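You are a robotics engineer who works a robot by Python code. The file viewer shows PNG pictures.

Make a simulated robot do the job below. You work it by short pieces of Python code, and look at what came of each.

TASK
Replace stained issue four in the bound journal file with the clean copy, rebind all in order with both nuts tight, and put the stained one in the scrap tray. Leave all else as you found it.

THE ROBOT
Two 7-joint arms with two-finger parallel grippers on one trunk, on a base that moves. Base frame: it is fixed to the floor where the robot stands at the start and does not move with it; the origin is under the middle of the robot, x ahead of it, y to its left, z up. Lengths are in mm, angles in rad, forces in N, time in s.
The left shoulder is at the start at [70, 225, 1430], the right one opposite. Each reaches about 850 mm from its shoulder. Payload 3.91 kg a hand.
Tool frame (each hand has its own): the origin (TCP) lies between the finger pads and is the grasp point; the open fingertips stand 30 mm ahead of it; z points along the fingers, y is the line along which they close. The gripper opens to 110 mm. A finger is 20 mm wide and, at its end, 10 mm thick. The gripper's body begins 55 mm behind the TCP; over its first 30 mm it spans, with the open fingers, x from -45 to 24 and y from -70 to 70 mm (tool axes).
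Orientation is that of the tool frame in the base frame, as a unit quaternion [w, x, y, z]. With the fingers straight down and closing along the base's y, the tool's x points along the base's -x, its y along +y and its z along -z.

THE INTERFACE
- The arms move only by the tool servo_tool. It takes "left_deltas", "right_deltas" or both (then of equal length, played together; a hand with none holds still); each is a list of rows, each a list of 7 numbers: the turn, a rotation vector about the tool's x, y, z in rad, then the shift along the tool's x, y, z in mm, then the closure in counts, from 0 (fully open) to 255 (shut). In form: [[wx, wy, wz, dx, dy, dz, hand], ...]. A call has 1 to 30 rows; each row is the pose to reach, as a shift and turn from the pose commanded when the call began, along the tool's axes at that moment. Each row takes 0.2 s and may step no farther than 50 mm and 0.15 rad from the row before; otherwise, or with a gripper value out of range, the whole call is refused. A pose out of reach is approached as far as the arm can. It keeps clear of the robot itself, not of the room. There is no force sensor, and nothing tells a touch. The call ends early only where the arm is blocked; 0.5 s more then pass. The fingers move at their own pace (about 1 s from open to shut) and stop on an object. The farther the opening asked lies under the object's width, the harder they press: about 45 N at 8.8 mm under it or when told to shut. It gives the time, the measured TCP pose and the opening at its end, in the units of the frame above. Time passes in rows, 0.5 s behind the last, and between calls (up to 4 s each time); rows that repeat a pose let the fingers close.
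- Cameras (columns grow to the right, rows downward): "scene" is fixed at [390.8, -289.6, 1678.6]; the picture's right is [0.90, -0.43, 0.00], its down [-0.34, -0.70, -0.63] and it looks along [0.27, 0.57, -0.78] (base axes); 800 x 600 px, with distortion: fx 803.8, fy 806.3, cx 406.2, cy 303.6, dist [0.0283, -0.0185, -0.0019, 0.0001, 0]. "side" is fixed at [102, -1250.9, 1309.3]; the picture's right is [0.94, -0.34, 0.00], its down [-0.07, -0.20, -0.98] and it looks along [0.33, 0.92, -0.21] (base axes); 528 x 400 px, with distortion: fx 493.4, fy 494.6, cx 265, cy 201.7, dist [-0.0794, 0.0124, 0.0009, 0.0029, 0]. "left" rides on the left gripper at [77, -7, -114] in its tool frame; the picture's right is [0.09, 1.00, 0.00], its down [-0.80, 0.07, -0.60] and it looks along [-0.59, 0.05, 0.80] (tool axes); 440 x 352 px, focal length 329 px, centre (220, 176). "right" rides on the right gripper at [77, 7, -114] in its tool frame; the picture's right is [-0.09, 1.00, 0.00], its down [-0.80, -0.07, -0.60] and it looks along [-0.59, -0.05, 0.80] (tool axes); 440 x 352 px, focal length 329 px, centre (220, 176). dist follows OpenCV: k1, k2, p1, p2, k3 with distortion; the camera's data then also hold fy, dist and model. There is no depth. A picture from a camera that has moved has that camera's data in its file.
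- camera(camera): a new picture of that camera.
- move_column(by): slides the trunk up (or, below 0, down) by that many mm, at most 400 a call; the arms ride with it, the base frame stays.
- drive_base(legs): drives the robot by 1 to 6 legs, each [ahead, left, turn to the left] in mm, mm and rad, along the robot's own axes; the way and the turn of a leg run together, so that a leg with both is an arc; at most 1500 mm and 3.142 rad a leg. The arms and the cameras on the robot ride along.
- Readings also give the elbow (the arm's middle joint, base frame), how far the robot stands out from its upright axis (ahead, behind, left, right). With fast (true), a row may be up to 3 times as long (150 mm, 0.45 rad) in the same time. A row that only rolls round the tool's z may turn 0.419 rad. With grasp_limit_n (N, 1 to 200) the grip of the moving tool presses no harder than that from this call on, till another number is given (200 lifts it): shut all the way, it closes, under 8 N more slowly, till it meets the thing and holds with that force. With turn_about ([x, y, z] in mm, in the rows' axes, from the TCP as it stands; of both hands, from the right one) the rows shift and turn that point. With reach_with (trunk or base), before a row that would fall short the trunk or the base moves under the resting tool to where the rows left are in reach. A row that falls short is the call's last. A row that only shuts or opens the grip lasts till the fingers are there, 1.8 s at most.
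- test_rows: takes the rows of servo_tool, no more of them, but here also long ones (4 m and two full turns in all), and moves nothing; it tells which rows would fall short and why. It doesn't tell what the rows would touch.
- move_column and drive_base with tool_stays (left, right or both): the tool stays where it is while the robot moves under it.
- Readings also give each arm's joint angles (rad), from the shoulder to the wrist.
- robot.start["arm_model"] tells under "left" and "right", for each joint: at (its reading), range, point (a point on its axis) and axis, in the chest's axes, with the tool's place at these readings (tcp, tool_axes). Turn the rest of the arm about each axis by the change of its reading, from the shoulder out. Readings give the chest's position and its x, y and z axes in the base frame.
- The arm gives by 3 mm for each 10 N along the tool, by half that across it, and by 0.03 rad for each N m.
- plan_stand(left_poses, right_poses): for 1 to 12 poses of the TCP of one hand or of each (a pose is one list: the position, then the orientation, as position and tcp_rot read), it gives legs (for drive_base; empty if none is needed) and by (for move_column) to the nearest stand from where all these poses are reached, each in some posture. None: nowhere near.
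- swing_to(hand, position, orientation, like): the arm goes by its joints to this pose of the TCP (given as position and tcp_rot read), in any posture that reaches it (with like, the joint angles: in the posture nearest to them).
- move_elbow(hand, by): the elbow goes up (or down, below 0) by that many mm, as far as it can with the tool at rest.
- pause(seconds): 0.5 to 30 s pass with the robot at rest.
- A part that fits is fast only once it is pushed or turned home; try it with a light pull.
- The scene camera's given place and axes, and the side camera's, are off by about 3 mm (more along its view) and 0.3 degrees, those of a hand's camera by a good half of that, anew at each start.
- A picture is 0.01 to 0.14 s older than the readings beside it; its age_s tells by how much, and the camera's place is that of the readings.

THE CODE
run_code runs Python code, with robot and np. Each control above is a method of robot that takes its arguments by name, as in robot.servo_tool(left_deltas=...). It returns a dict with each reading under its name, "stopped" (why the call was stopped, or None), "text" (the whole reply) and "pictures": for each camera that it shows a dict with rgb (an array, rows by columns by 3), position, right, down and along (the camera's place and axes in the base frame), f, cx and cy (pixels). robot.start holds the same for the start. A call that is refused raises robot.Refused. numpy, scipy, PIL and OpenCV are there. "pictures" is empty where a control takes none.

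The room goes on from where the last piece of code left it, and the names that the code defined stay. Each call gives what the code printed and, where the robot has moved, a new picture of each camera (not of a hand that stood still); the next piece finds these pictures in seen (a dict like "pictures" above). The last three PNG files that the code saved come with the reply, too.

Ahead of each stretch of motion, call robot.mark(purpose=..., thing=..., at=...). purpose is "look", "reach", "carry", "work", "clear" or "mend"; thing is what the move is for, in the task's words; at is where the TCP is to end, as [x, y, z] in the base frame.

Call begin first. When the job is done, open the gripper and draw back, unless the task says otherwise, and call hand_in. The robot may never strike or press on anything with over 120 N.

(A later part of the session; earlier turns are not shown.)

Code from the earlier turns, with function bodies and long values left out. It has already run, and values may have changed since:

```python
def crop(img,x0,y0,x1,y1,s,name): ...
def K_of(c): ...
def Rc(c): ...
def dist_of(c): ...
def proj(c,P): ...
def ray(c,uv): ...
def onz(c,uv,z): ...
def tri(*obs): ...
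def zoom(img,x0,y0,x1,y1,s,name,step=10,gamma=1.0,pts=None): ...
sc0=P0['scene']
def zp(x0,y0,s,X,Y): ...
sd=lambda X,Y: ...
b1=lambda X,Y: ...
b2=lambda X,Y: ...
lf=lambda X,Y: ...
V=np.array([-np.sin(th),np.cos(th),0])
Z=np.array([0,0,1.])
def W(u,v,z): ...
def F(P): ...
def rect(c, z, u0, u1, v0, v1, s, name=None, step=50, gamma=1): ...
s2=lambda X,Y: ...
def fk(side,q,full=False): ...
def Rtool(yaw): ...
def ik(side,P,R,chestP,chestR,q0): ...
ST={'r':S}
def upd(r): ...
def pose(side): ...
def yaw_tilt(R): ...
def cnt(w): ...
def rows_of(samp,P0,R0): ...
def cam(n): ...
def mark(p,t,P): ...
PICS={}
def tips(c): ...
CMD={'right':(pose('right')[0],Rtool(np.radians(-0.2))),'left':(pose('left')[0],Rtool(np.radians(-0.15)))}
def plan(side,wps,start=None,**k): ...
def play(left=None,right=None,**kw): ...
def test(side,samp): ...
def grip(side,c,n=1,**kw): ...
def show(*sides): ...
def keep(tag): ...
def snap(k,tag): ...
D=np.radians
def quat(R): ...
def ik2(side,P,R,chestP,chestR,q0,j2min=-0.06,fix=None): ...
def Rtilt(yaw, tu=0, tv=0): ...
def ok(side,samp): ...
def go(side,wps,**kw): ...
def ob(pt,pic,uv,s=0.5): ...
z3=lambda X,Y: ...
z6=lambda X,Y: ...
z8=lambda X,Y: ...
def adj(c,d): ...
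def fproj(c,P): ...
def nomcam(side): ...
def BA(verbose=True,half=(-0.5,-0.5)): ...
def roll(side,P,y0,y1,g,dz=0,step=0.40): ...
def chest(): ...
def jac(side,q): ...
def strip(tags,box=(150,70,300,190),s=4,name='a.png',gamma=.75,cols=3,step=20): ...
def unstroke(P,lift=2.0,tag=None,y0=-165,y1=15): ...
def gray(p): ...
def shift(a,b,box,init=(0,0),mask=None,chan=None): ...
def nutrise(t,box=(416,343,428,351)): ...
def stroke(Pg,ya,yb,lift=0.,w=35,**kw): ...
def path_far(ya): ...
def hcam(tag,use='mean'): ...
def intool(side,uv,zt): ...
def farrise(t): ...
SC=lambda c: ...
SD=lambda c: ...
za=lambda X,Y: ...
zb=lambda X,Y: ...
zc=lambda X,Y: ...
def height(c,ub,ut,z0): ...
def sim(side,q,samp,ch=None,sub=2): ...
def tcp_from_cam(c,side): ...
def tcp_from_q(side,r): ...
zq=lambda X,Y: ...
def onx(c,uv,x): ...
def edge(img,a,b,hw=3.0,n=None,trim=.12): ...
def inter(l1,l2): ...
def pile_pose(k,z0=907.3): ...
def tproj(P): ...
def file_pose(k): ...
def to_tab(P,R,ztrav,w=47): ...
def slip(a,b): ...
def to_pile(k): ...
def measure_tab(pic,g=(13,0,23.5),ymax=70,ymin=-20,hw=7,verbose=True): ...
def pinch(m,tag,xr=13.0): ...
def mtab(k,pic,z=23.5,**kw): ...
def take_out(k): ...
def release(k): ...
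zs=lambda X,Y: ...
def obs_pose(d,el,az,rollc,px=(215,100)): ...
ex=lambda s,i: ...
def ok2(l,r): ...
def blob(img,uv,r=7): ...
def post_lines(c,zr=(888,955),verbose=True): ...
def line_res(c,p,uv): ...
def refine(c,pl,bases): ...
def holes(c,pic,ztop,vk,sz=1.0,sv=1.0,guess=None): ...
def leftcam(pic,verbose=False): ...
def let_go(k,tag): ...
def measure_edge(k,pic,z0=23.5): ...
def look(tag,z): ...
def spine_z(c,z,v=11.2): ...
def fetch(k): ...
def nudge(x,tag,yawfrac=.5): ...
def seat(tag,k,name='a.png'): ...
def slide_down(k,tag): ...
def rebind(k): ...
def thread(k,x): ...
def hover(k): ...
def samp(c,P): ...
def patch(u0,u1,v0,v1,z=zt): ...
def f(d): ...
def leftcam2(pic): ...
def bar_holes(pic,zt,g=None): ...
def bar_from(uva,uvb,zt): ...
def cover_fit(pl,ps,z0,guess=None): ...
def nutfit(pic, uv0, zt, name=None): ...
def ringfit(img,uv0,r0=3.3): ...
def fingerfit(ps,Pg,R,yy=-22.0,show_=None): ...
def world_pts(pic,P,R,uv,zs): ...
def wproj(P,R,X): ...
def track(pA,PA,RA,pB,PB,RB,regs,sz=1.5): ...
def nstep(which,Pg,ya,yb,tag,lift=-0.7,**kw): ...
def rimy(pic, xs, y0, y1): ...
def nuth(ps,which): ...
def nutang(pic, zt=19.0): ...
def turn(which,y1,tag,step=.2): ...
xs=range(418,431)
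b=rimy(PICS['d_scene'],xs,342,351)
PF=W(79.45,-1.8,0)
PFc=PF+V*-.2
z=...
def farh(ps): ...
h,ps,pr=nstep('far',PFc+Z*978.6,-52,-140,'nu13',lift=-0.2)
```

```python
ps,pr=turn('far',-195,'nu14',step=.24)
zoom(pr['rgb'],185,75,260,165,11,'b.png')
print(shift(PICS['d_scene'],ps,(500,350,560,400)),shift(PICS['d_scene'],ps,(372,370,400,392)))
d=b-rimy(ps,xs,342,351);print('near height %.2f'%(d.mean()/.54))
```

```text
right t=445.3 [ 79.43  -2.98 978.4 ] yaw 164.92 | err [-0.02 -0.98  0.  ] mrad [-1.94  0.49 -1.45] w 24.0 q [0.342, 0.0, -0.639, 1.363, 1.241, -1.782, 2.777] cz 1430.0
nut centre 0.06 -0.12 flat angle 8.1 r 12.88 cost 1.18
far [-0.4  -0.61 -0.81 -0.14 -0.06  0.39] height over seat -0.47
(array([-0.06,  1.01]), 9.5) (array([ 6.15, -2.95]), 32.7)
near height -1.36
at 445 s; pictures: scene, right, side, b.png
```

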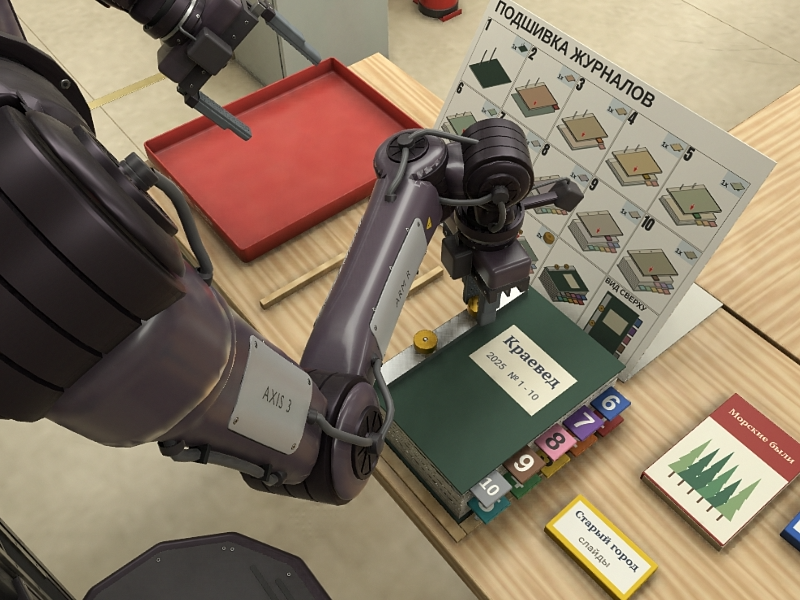

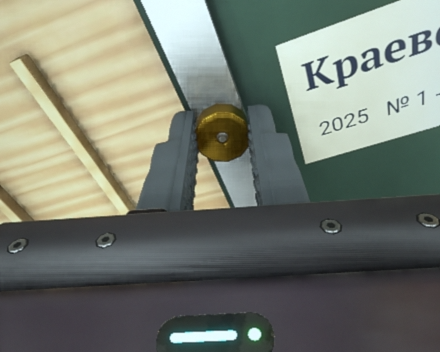

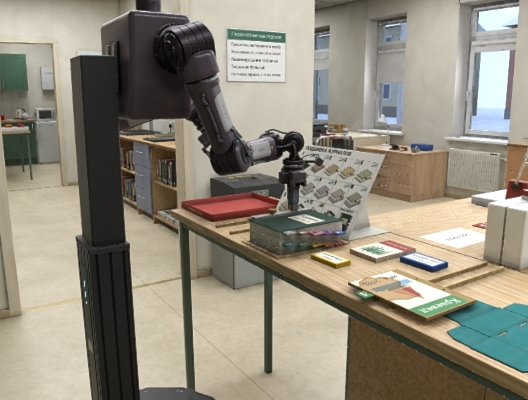

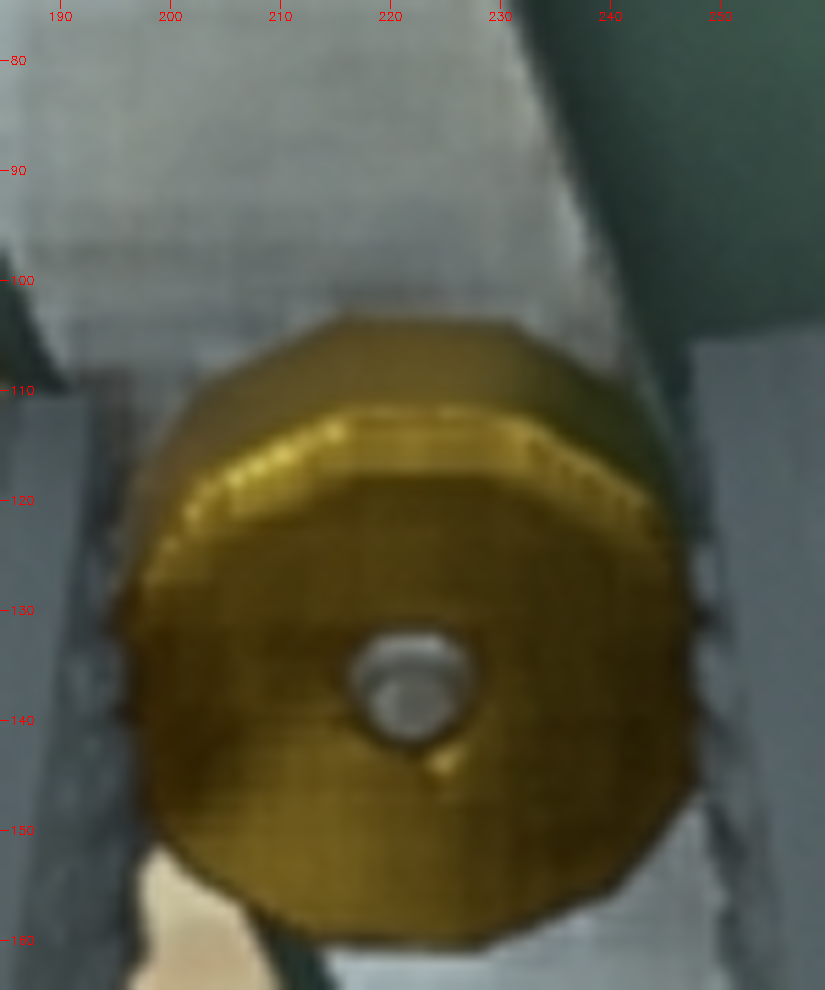

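```python
for t in ('nu1','nu6','nu9','nu12','nu13','nu14'):
    p_=PICS[t+'_scene'];print(t,shift(PICS['nu1_scene'],p_,(420,333,430,343))[0],shift(PICS['nu1_scene'],p_,(500,350,560,400))[0],shift(sc0,p_,(440,505,475,545))[0],shift(sc0,p_,(480,500,505,520))[0])
h,ps,pr=nstep('far',PFc+Z*978.4,-15,-130,'nu15',lift=-0.2);a=nutang(pr);farh(ps)
zoom(pr['rgb'],185,75,260,165,11,'b.png')
print(shift(PICS['nu1_scene'],ps,(420,333,430,343))[0],shift(PICS['nu1_scene'],ps,(500,350,560,400))[0])
```

```text
nu1 [-0. -0.] [-0.  0.] [0.27 0.51] [-9.47  6.38]
nu6 [-0.05  0.24] [0.07 0.21] [0.07 0.31] [-0.23  1.37]
nu9 [-0.12  0.38] [0.13 0.38] [0.1  0.37] [-0.14  1.59]
nu12 [-0.12  0.39] [0.12 0.4 ] [0.12 0.37] [-0.09  1.64]
nu13 [-0.17  0.27] [0.14 0.4 ] [0.11 0.4 ] [-0.1   1.65]
nu14 [-0.14  0.39] [0.13 0.4 ] [0.13 0.38] [-0.1   1.64]
right t=450.3 [ 78.22  -1.57 977.3 ] yaw -130.32 | err [-1.23  0.43 -0.9 ] mrad [ 0.    0.   -5.58] w 24.0 q [0.246, -0.005, -0.529, 1.47, 0.824, -1.735, 1.969] cz 1430.7
far [-0.55 -0.66 -0.82 -0.48 -0.46 -0.57] height over seat -1.02
nut centre -0.05 -0.37 flat angle 11.3 r 12.71 cost 2.85
far height -1.14 [-0.55 -0.66 -0.82 -0.48 -0.46 -0.57 -0.76 -0.73 -0.78 -0.77 -0.68 -0.65 -0.73]
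[-0.09  0.22] [0.16 0.42]
at 450 s; pictures: scene, right, side, b.png
```

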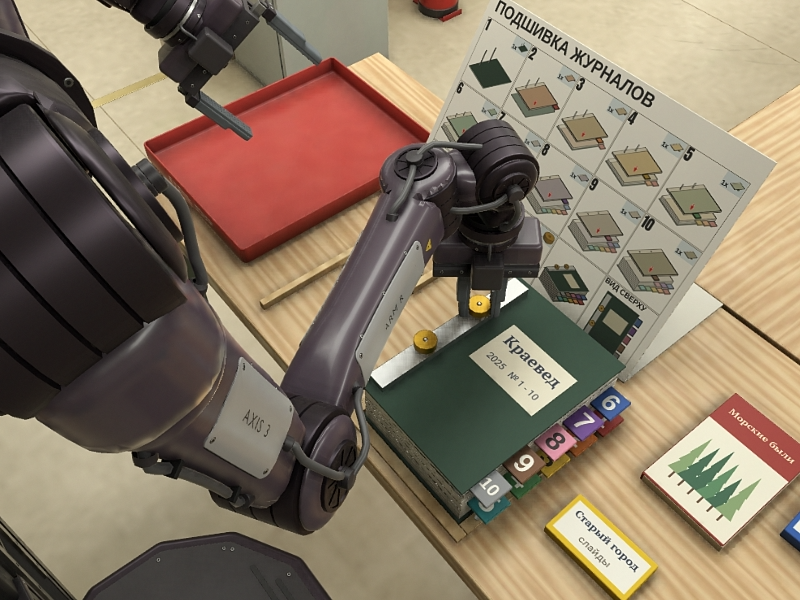

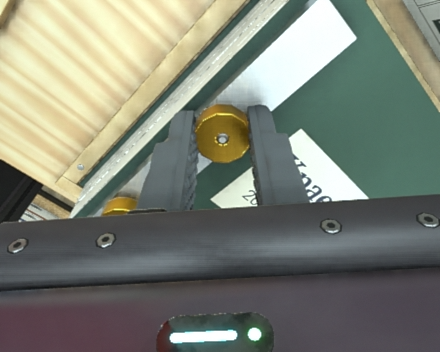

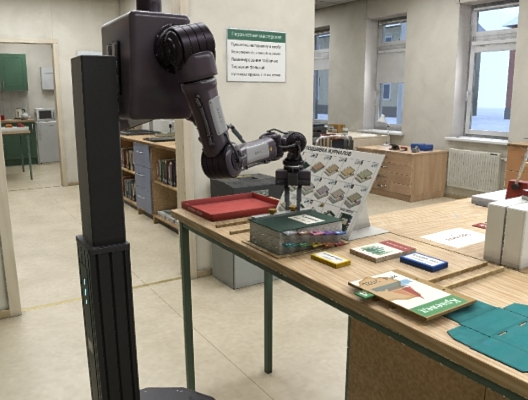

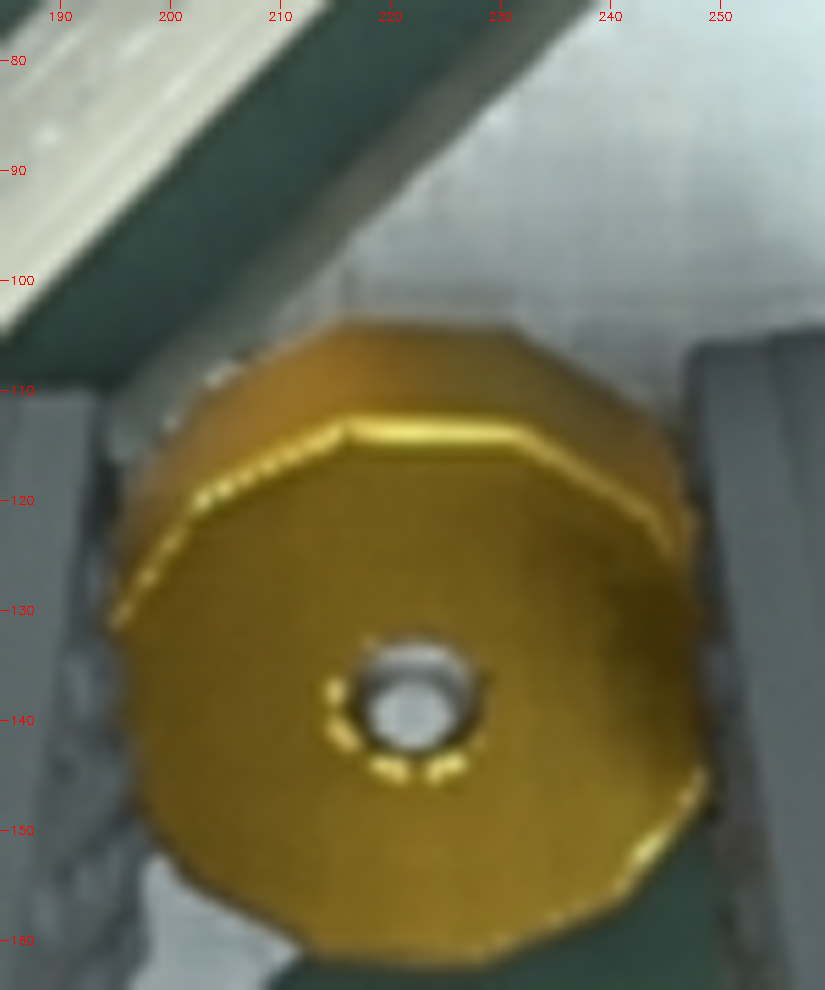

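```python
ps,pr=turn('far',-195,'nu16',step=.24)
zoom(pr['rgb'],185,75,260,165,11,'b.png')
print(shift(PICS['nu1_scene'],ps,(420,333,430,343))[0],shift(PICS['nu1_scene'],ps,(500,350,560,400))[0])
```

```text
right t=451.7 [ 78.22  -1.57 977.2 ] yaw 164.80 | err [-1.23  0.43 -1.  ] mrad [ 1.94 -0.49 -3.45] w 24.0 q [0.344, -0.003, -0.639, 1.356, 1.262, -1.78, 2.758] cz 1430.1
nut centre -0.32 -0.18 flat angle 8.7 r 12.95 cost 1.27
far [-0.73 -0.88 -0.84 -0.3  -0.32 -0.08] height over seat -0.90
[-0.12  0.35] [0.16 0.46]
at 452 s; pictures: scene, right, side, b.png
```

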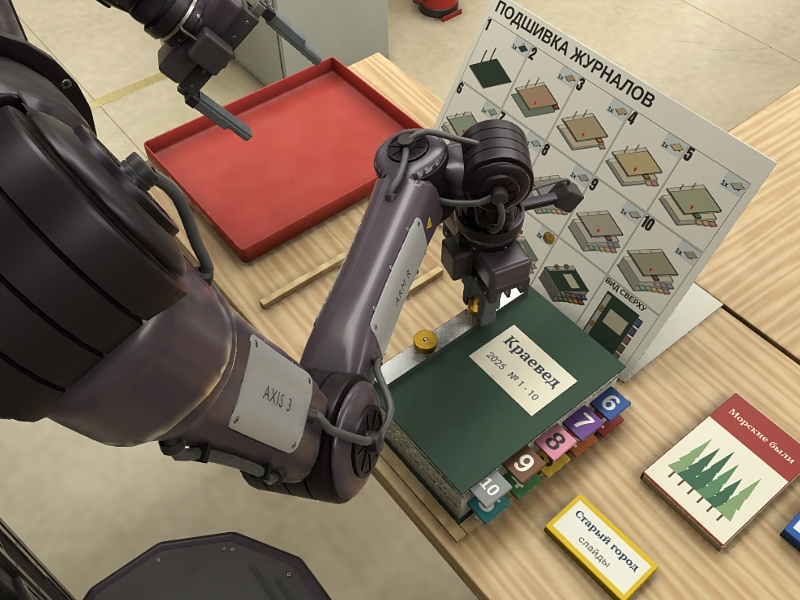

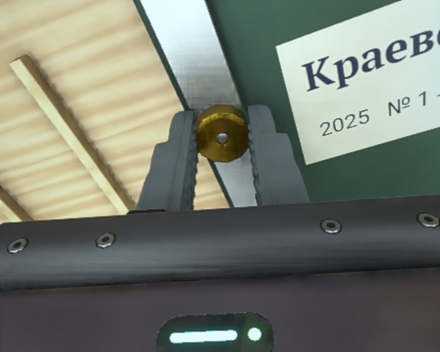

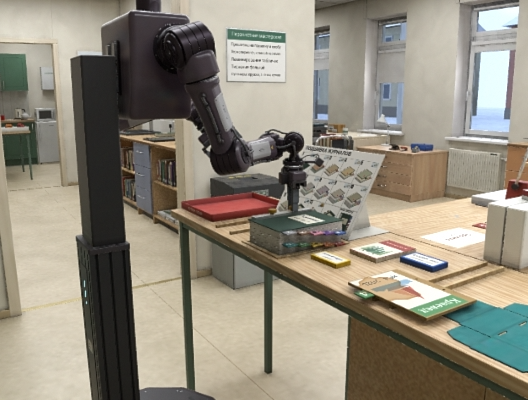

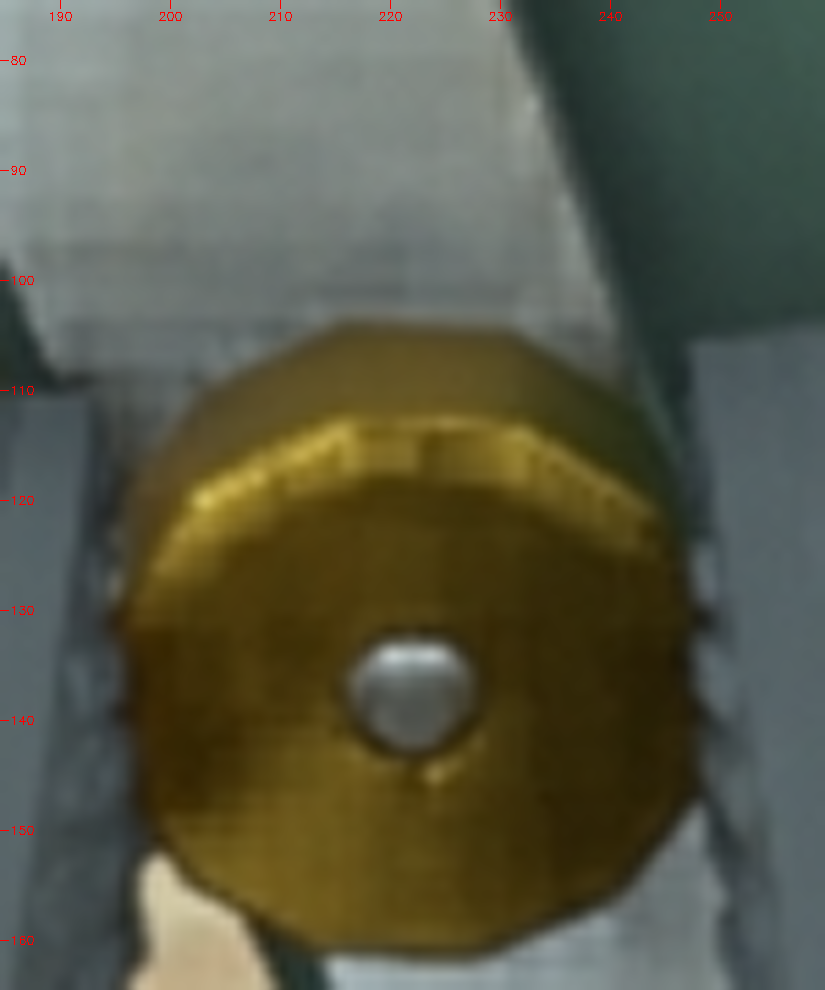

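```python
h,ps,pr=nstep('far',PFc+Z*978.2,-60,-130,'nu17',lift=-0.1);a=nutang(pr);farh(ps)
zoom(pr['rgb'],185,75,260,165,11,'b.png')
print(shift(PICS['nu1_scene'],ps,(420,333,430,343))[0],shift(PICS['nu1_scene'],ps,(500,350,560,400))[0])
```

```text
right t=456.0 [ 78.24  -2.81 977.8 ] yaw -129.55 | err [-1.21 -0.81 -0.3 ] mrad [-3.16 -3.16  7.77] w 24.0 q [0.246, -0.003, -0.531, 1.473, 0.815, -1.733, 1.969] cz 1430.1
far [-0.95 -0.88 -0.83 -0.3  -0.53 -0.89] height over seat -1.26
nut centre 0.41 -0.29 flat angle 24.7 r 12.71 cost 3.49
far height -1.43 [-0.95 -0.88 -0.83 -0.3  -0.53 -0.89 -1.01 -0.93 -0.8  -0.69 -0.77 -1.11 -1.1 ]
[-0.05  0.19] [0.18 0.46]
at 456 s; pictures: scene, right, side, b.png
```

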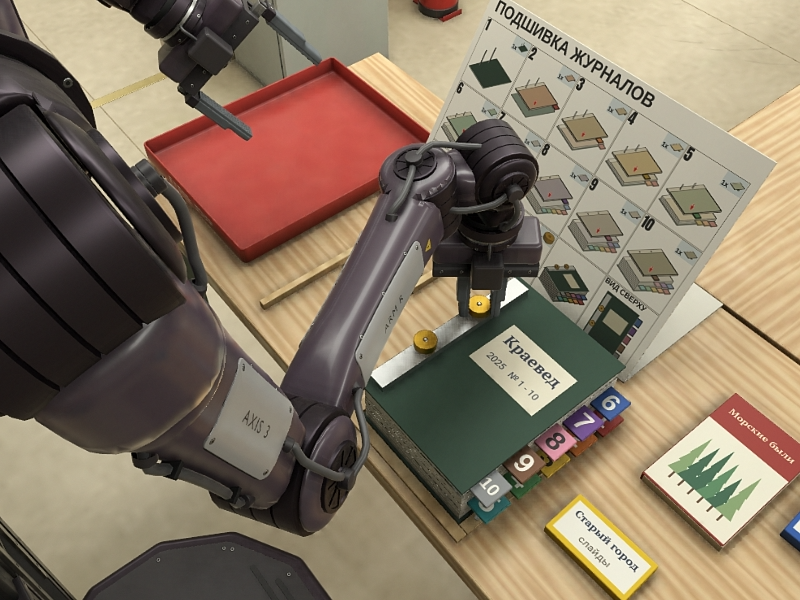

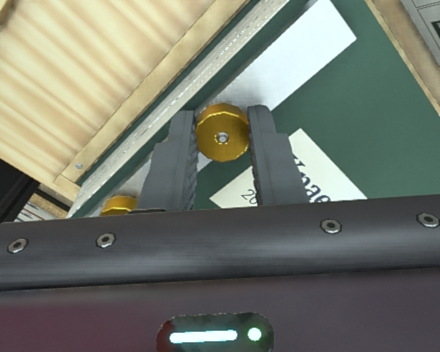

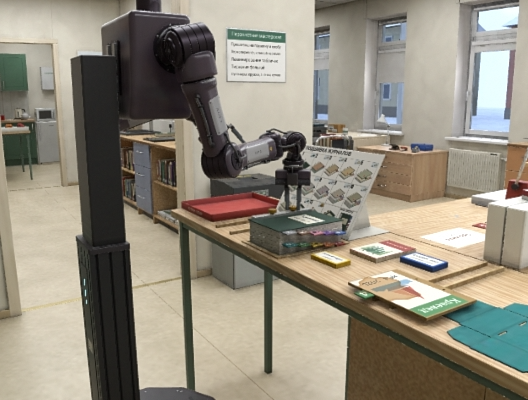

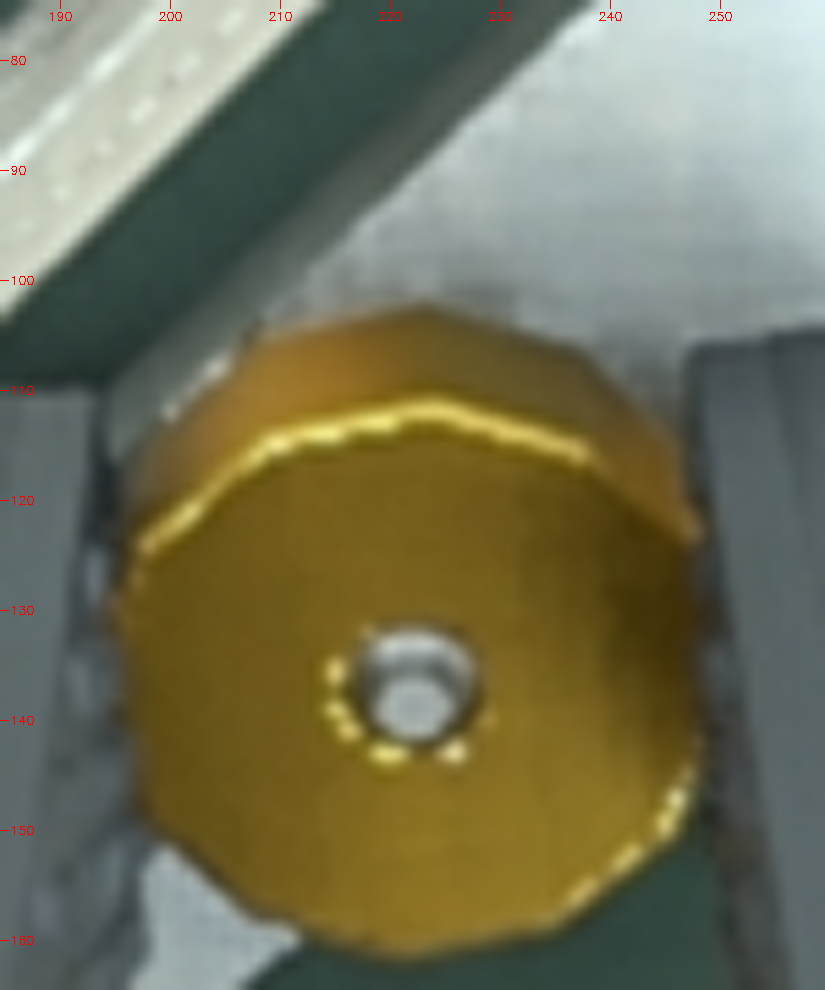

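```python
ps,pr=turn('far',-155,'nu18',step=.15);farh(ps)
zoom(pr['rgb'],185,75,260,165,11,'b.png')
```

```text
right t=457.0 [ 78.16  -2.69 977.7 ] yaw -154.61 | err [-1.29 -0.69 -0.4 ] mrad [-4.18  1.58  6.9 ] w 24.0 q [0.269, 0.0, -0.559, 1.449, 0.923, -1.744, 2.321] cz 1430.0
nut centre 0.32 -0.05 flat angle 22.0 r 12.83 cost 0.58
far [-0.85 -1.14 -0.85 -0.32 -0.48 -0.8 ] height over seat -1.28
far height -1.42 [-0.85 -1.14 -0.85 -0.32 -0.48 -0.8  -0.94 -1.13 -0.91 -0.74 -0.65 -0.91 -0.93]
at 457 s; pictures: scene, right, side, b.png
```

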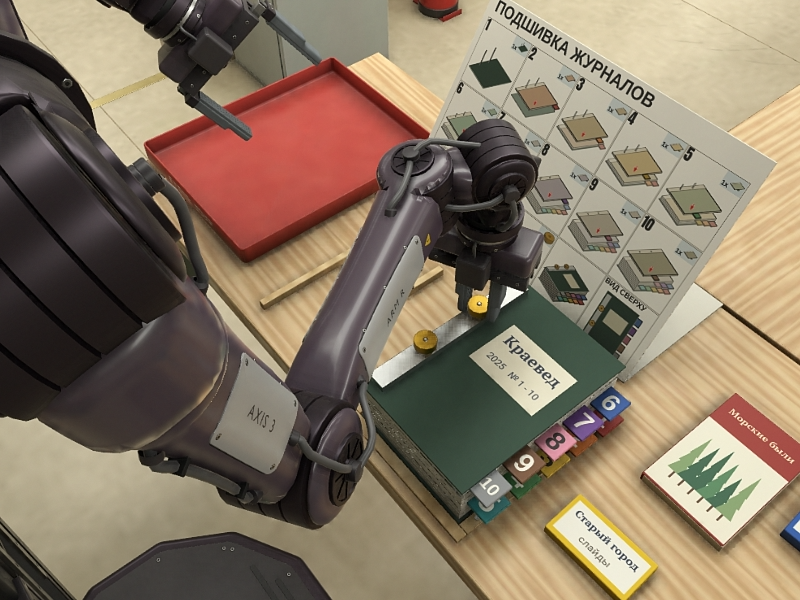

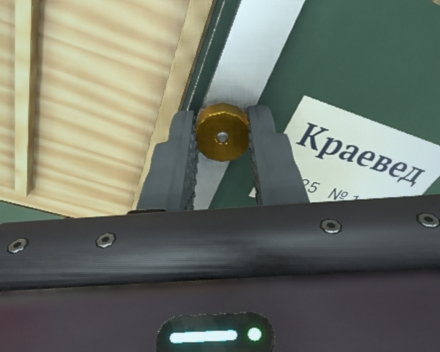

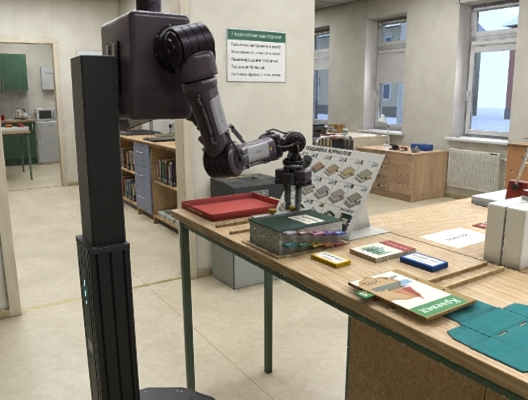

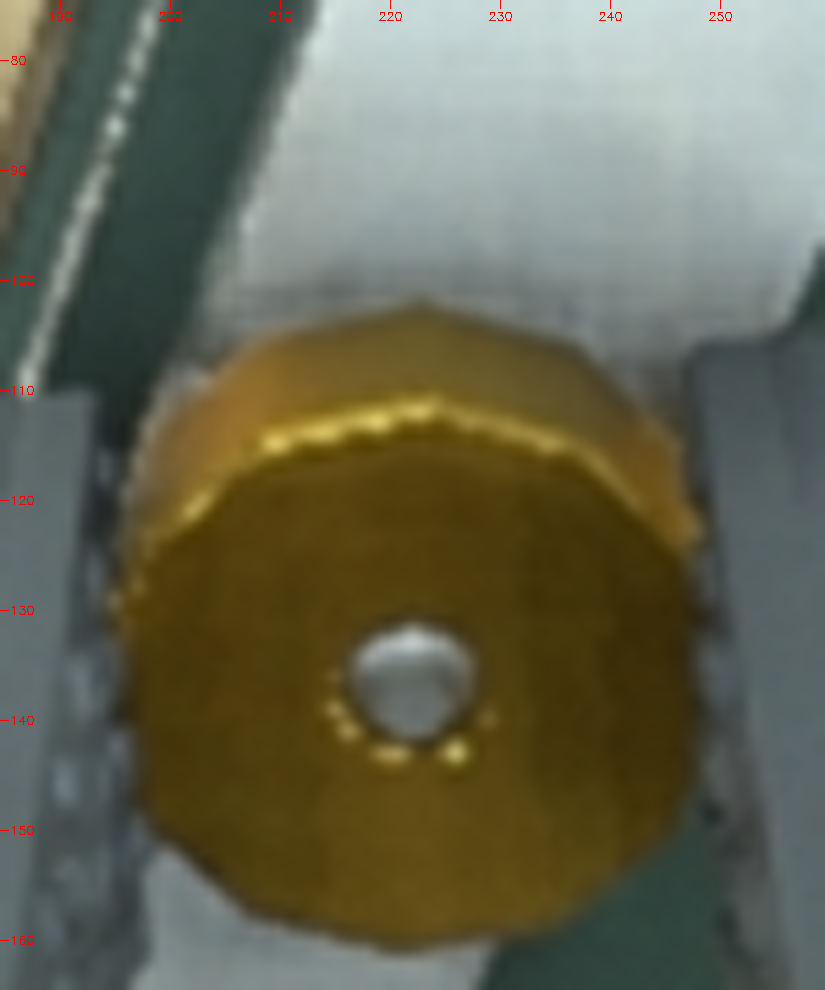

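```python
ps,pr=turn('far',-195,'nu19',step=.18)
zoom(pr['rgb'],185,75,260,165,11,'b.png')
print(shift(PICS['nu1_scene'],ps,(420,333,430,343))[0],shift(PICS['nu1_scene'],ps,(500,350,560,400))[0])
```

```text
right t=458.1 [ 78.29  -2.61 977.6 ] yaw 165.49 | err [-1.16 -0.61 -0.5 ] mrad [-3.39  2.92  8.55] w 24.0 q [0.34, 0.002, -0.639, 1.365, 1.236, -1.784, 2.772] cz 1430.3
nut centre 0.33 -0.11 flat angle 21.3 r 12.86 cost 1.50
far [-1.06 -0.74 -0.82 -0.44 -0.64 -0.37] height over seat -1.17
[-0.1   0.38] [0.15 0.43]
at 458 s; pictures: scene, right, side, b.png
```

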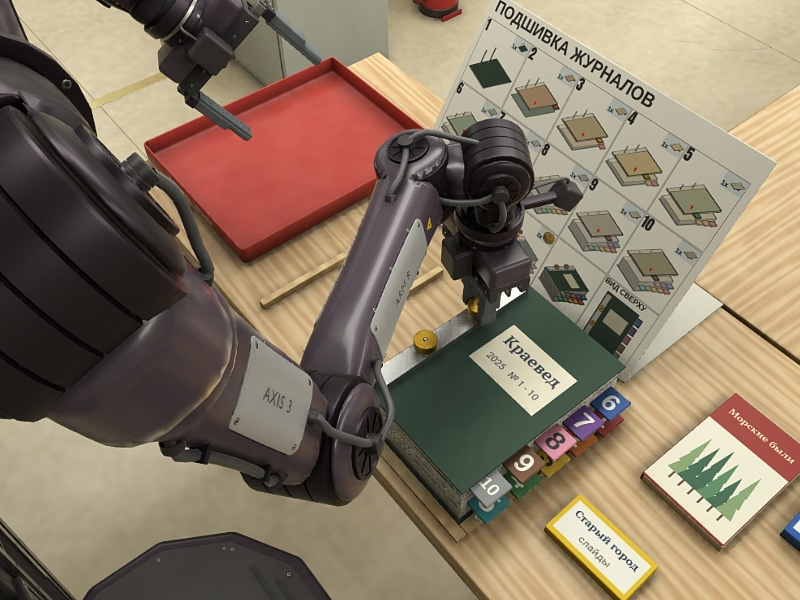

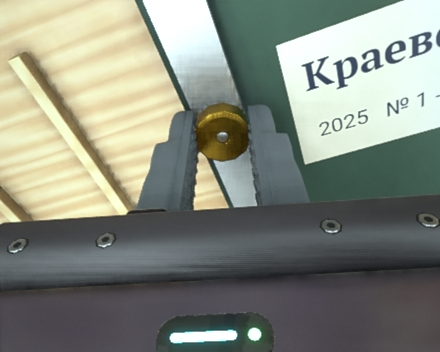

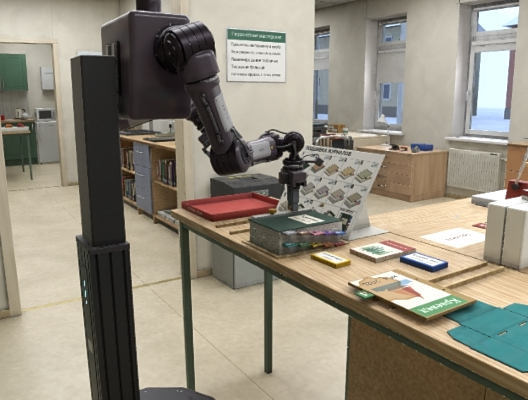

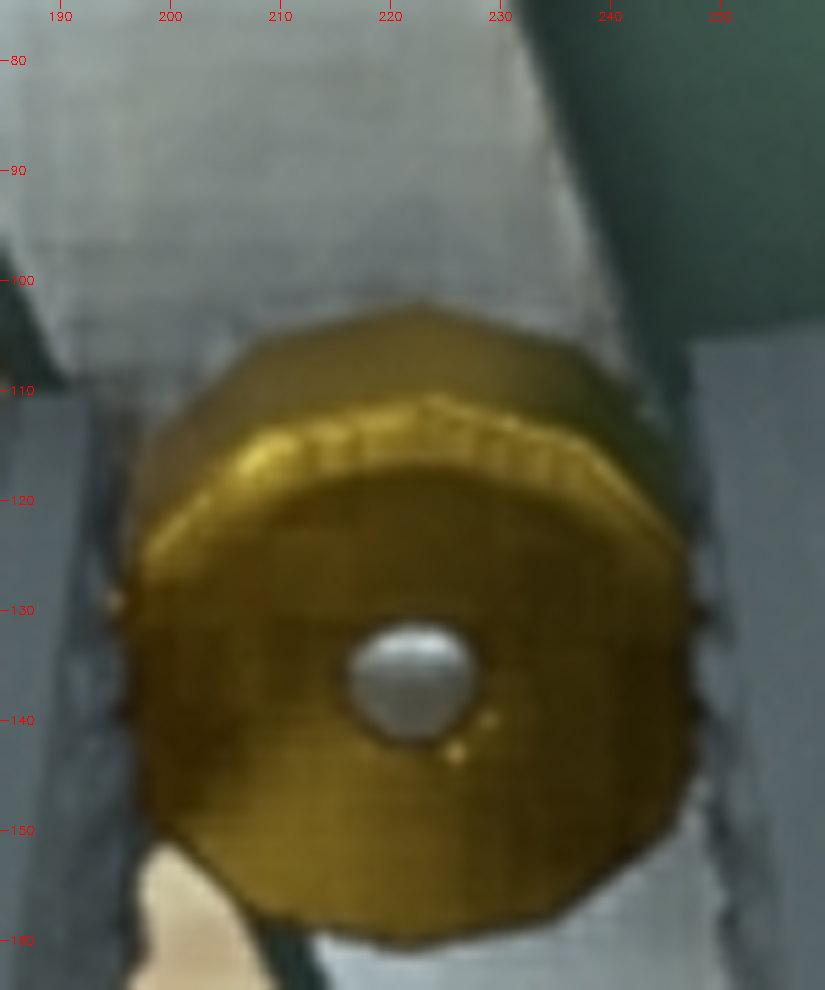

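```python
h,ps,pr=nstep('far',PFc+Z*978.0,-105,-145,'nu20',lift=0);a=nutang(pr);farh(ps)
zoom(pr['rgb'],185,75,260,165,11,'b.png')
print(shift(PICS['nu1_scene'],ps,(420,333,430,343))[0],shift(PICS['nu1_scene'],ps,(500,350,560,400))[0])
```

```text
right t=461.7 [ 78.26  -2.71 977.6 ] yaw -144.48 | err [-1.19 -0.71 -0.4 ] mrad [-2.34  1.59  9.15] w 24.0 q [0.264, -0.003, -0.548, 1.45, 0.89, -1.744, 2.168] cz 1430.3
far [-0.96 -0.98 -0.98 -0.91 -0.86 -0.81] height over seat -1.58
nut centre 0.48 -0.28 flat angle 21.9 r 12.70 cost 1.32
far height -1.60 [-0.96 -0.98 -0.98 -0.91 -0.86 -0.81 -0.9  -0.92 -0.93 -0.9  -0.94 -1.09 -0.89]
[-0.27  0.28] [0.07 0.42]
at 462 s; pictures: scene, right, side, b.png
```

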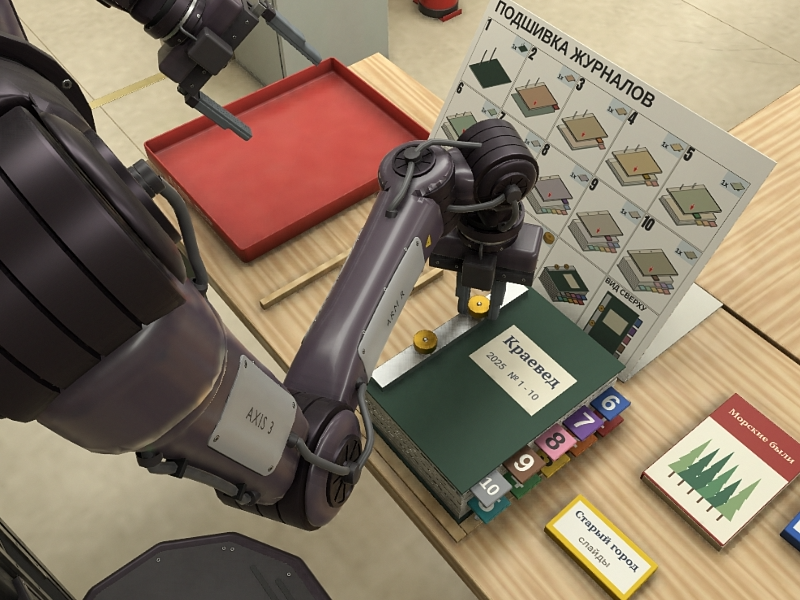

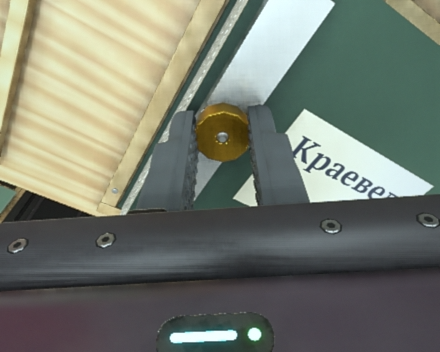

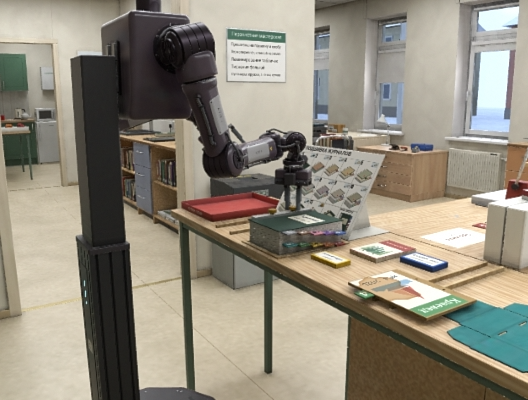

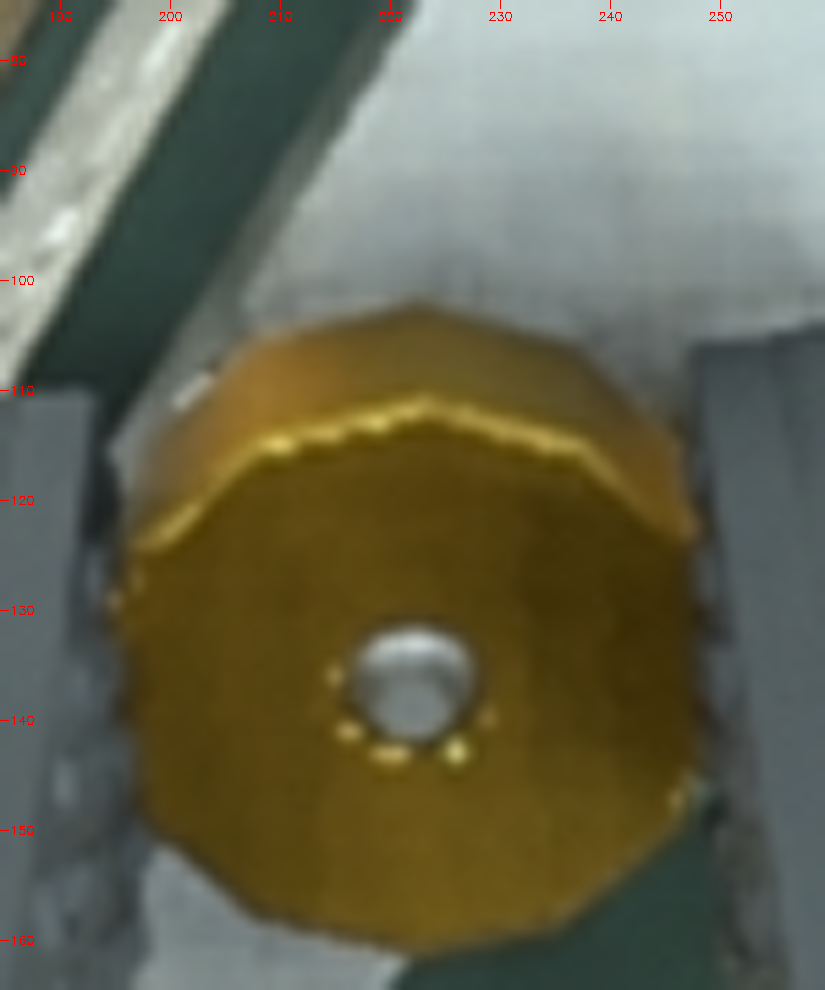

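```python
ps,pr=turn('far',-195,'nu21',step=.2)
zoom(pr['rgb'],185,75,260,165,11,'b.png')
print(shift(PICS['nu1_scene'],ps,(420,333,430,343))[0],shift(PICS['nu1_scene'],ps,(500,350,560,400))[0])
```

```text
right t=463.1 [ 78.46  -2.76 977.7 ] yaw 164.80 | err [-0.99 -0.76 -0.3 ] mrad [ 0.    0.   -3.45] w 25.3 q [0.353, 0.002, -0.651, 1.353, 1.288, -1.791, 2.744] cz 1430.3
nut centre 0.06 -0.11 flat angle 16.0 r 12.83 cost 0.98
far [-1.09 -1.32 -0.89 -0.57 -0.71 -0.71] height over seat -1.52
[-0.22  0.35] [0.07 0.45]
at 463 s; pictures: scene, right, side, b.png
```

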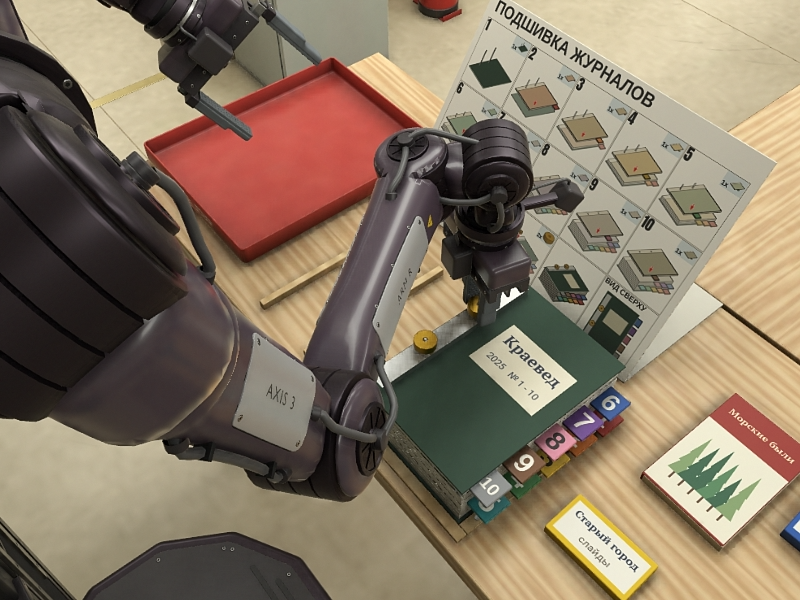

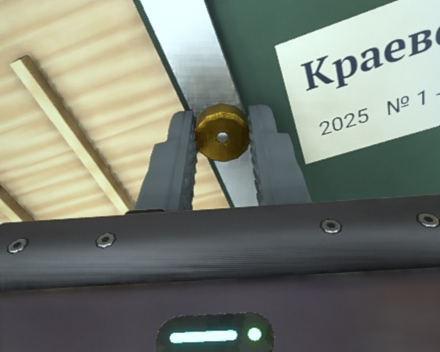

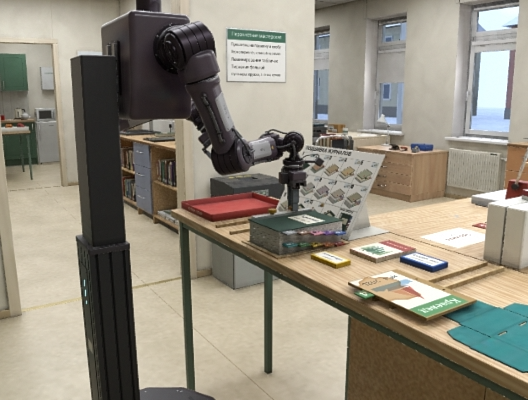

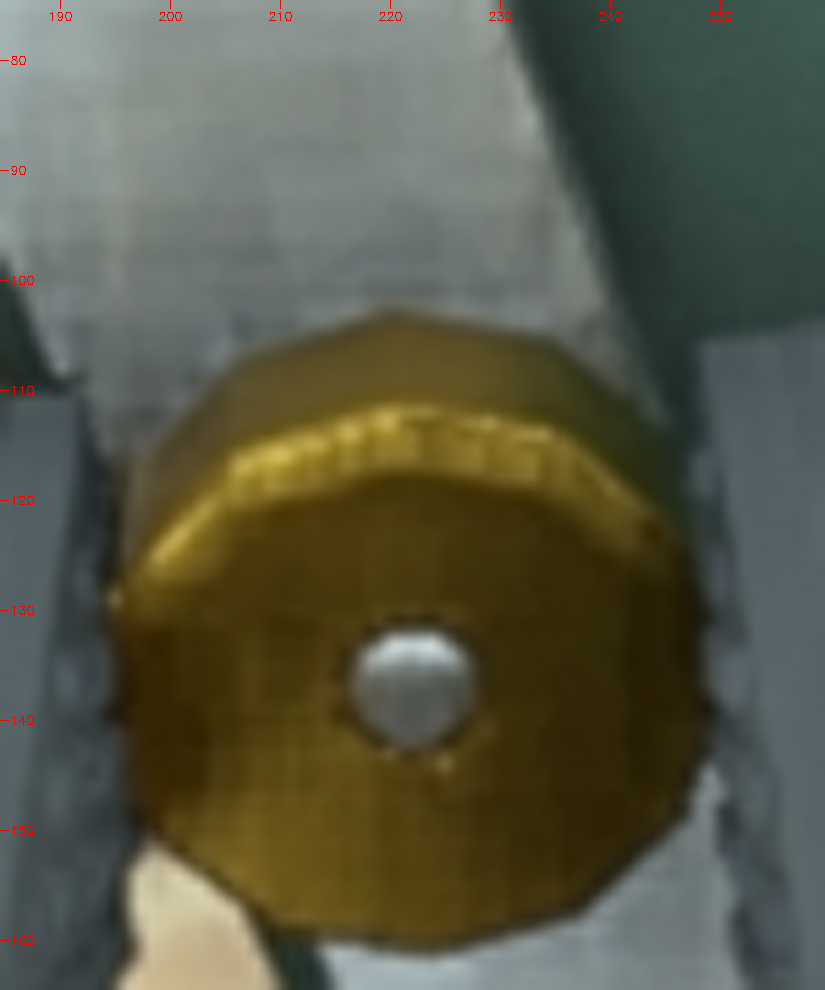

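```python
P0,R0=CMD['right'];Rn=Rtool(D(-120));Pn=W(-.8,-2.3,978.3)
spr=[(P0,R0,cnt(38))]+plan('right',[dict(P=P0+Z*8,v=10,g=cnt(38)),dict(P=np.r_[P0[:2],1003],R=Rtool(D(-186)),b=8,v=20),dict(P=np.r_[Pn[:2],1003],R=Rtool(D(-128)),b=8,v=30,wr=.14),dict(P=Pn+Z*10,R=Rn,v=14),dict(P=Pn,v=8)])
print(np.array([np.r_[F(s[0]),np.degrees(yaw_tilt(s[1])[0])] for s in spr]))
print(sim('right',ST['r']['right_joint angles'],spr)[-1]);ok('right',spr)
mark('clear','nut of the far post',np.r_[P0[:2],1003])
play(right=spr[:1])
mark('reach','nut of the near post',Pn)
play(right=spr[1:]);show('right')
pr=snap('right','nv0');ps=snap('scene','nv0');nutang(pr);farh(ps)
d=b-rimy(ps,xs,342,351);print('near height %.2f'%(d.mean()/.54))
zoom(pr['rgb'],170,85,275,185,9,'b.png')
```

```text
[[  79.45   -2.    978.    165.  ]
 [  79.45   -2.    985.17  165.  ]
 [  79.45   -2.    991.68  168.01]
 [  77.15   -2.01 1001.28  174.42]
 [  68.51   -2.04 1003.   -178.09]
 [  58.15   -2.08 1003.   -170.6 ]
 [  47.78   -2.12 1003.   -163.11]
 [  37.42   -2.16 1003.   -155.62]
 [  27.05   -2.2  1003.   -148.13]
 [  16.69   -2.23 1003.   -140.64]
 [   6.35   -2.27 1002.98 -133.15]
 [  -0.37   -2.3   998.65 -125.85]
 [  -0.8    -2.3   990.2  -121.04]
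 [  -0.8    -2.3   984.38 -120.  ]
 [  -0.8    -2.3   978.3  -120.  ]]
[ 0.08  0.15 -0.68  1.73  0.89 -1.78  1.88  0.  ]
right t=467.3 [ -0.14  -3.66 979.3 ] yaw -120.08 | err [ 0.66 -1.36  1.  ] mrad [-0.25 -4.47 -1.45] w 37.9 q [0.072, 0.157, -0.681, 1.752, 0.894, -1.784, 1.888] cz 1430.3
nut centre 0.69 -0.13 flat angle 21.9 r 12.76 cost 4.41
far height -1.73 [-1.15 -1.25 -0.87 -0.61 -0.77 -0.99 -1.26 -1.05 -0.91 -0.79 -0.88 -1.21 -1.3 ]
near height -1.46
at 467 s; pictures: scene, right, side, b.png
```

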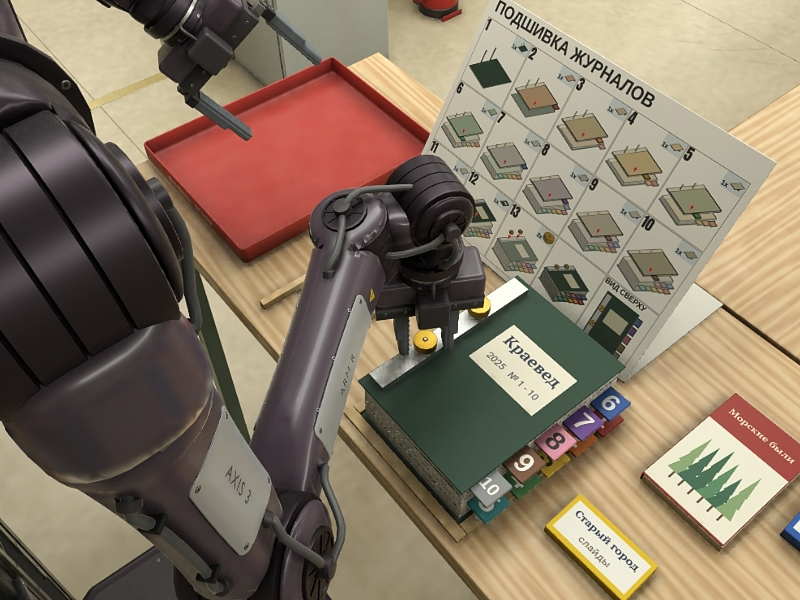

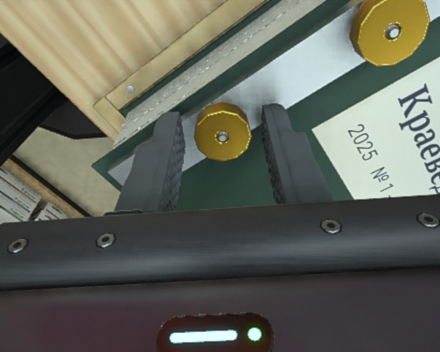

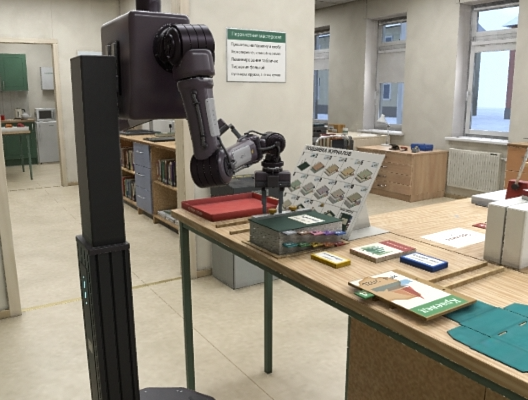

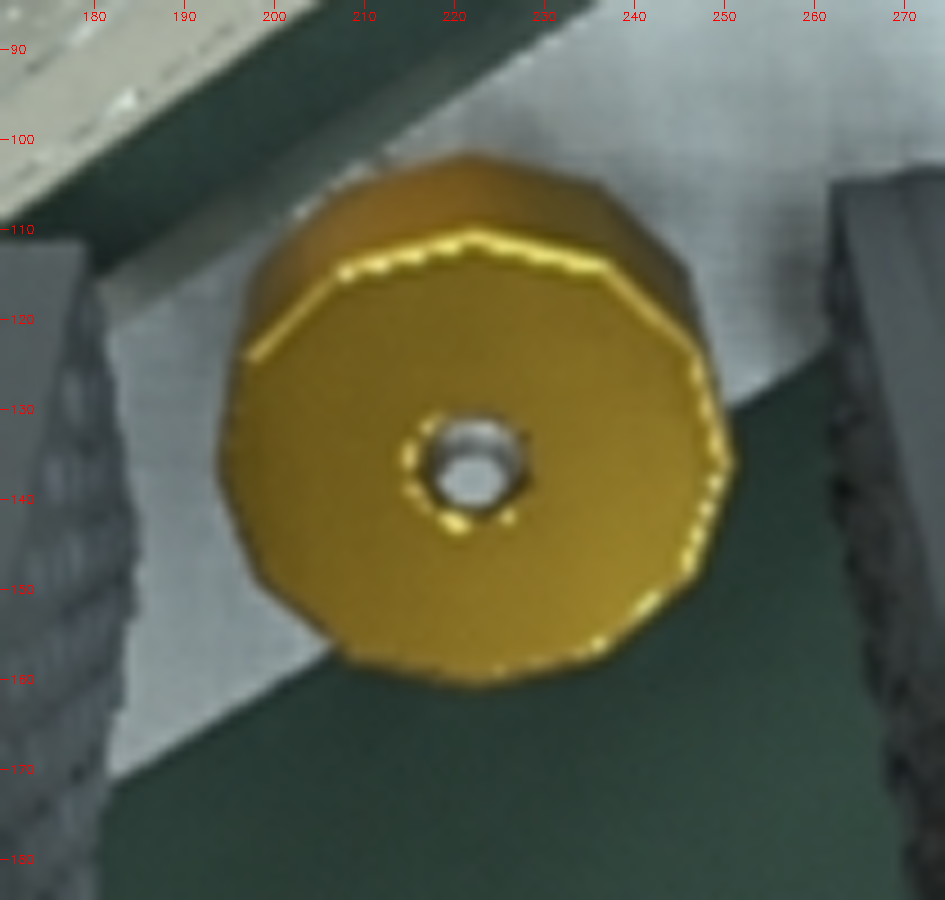

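```python
mark('work','nut of the near post',Pn)
play(right=[(Pn,Rn,255)]+roll('right',Pn,D(-120),D(-142),255,step=.13));show('right')
pr=snap('right','nv1');ps=snap('scene','nv1');a=nutang(pr);print('world',(a-np.degrees(yaw_tilt(pose('right')[1])[0]))%30)
zoom(pr['rgb'],185,75,260,165,11,'b.png')
```

```text
right t=468.9 [ -0.16  -2.43 978.9 ] yaw -141.91 | err [ 0.64 -0.13  0.6 ] mrad [-1.29  5.86  1.5 ] w 25.8 q [0.117, 0.173, -0.737, 1.723, 1.035, -1.812, 2.176] cz 1430.3
nut centre 0.27 -0.30 flat angle 29.3 r 12.72 cost 1.01
world 21.174967479636024
at 469 s; pictures: scene, right, side, b.png
```

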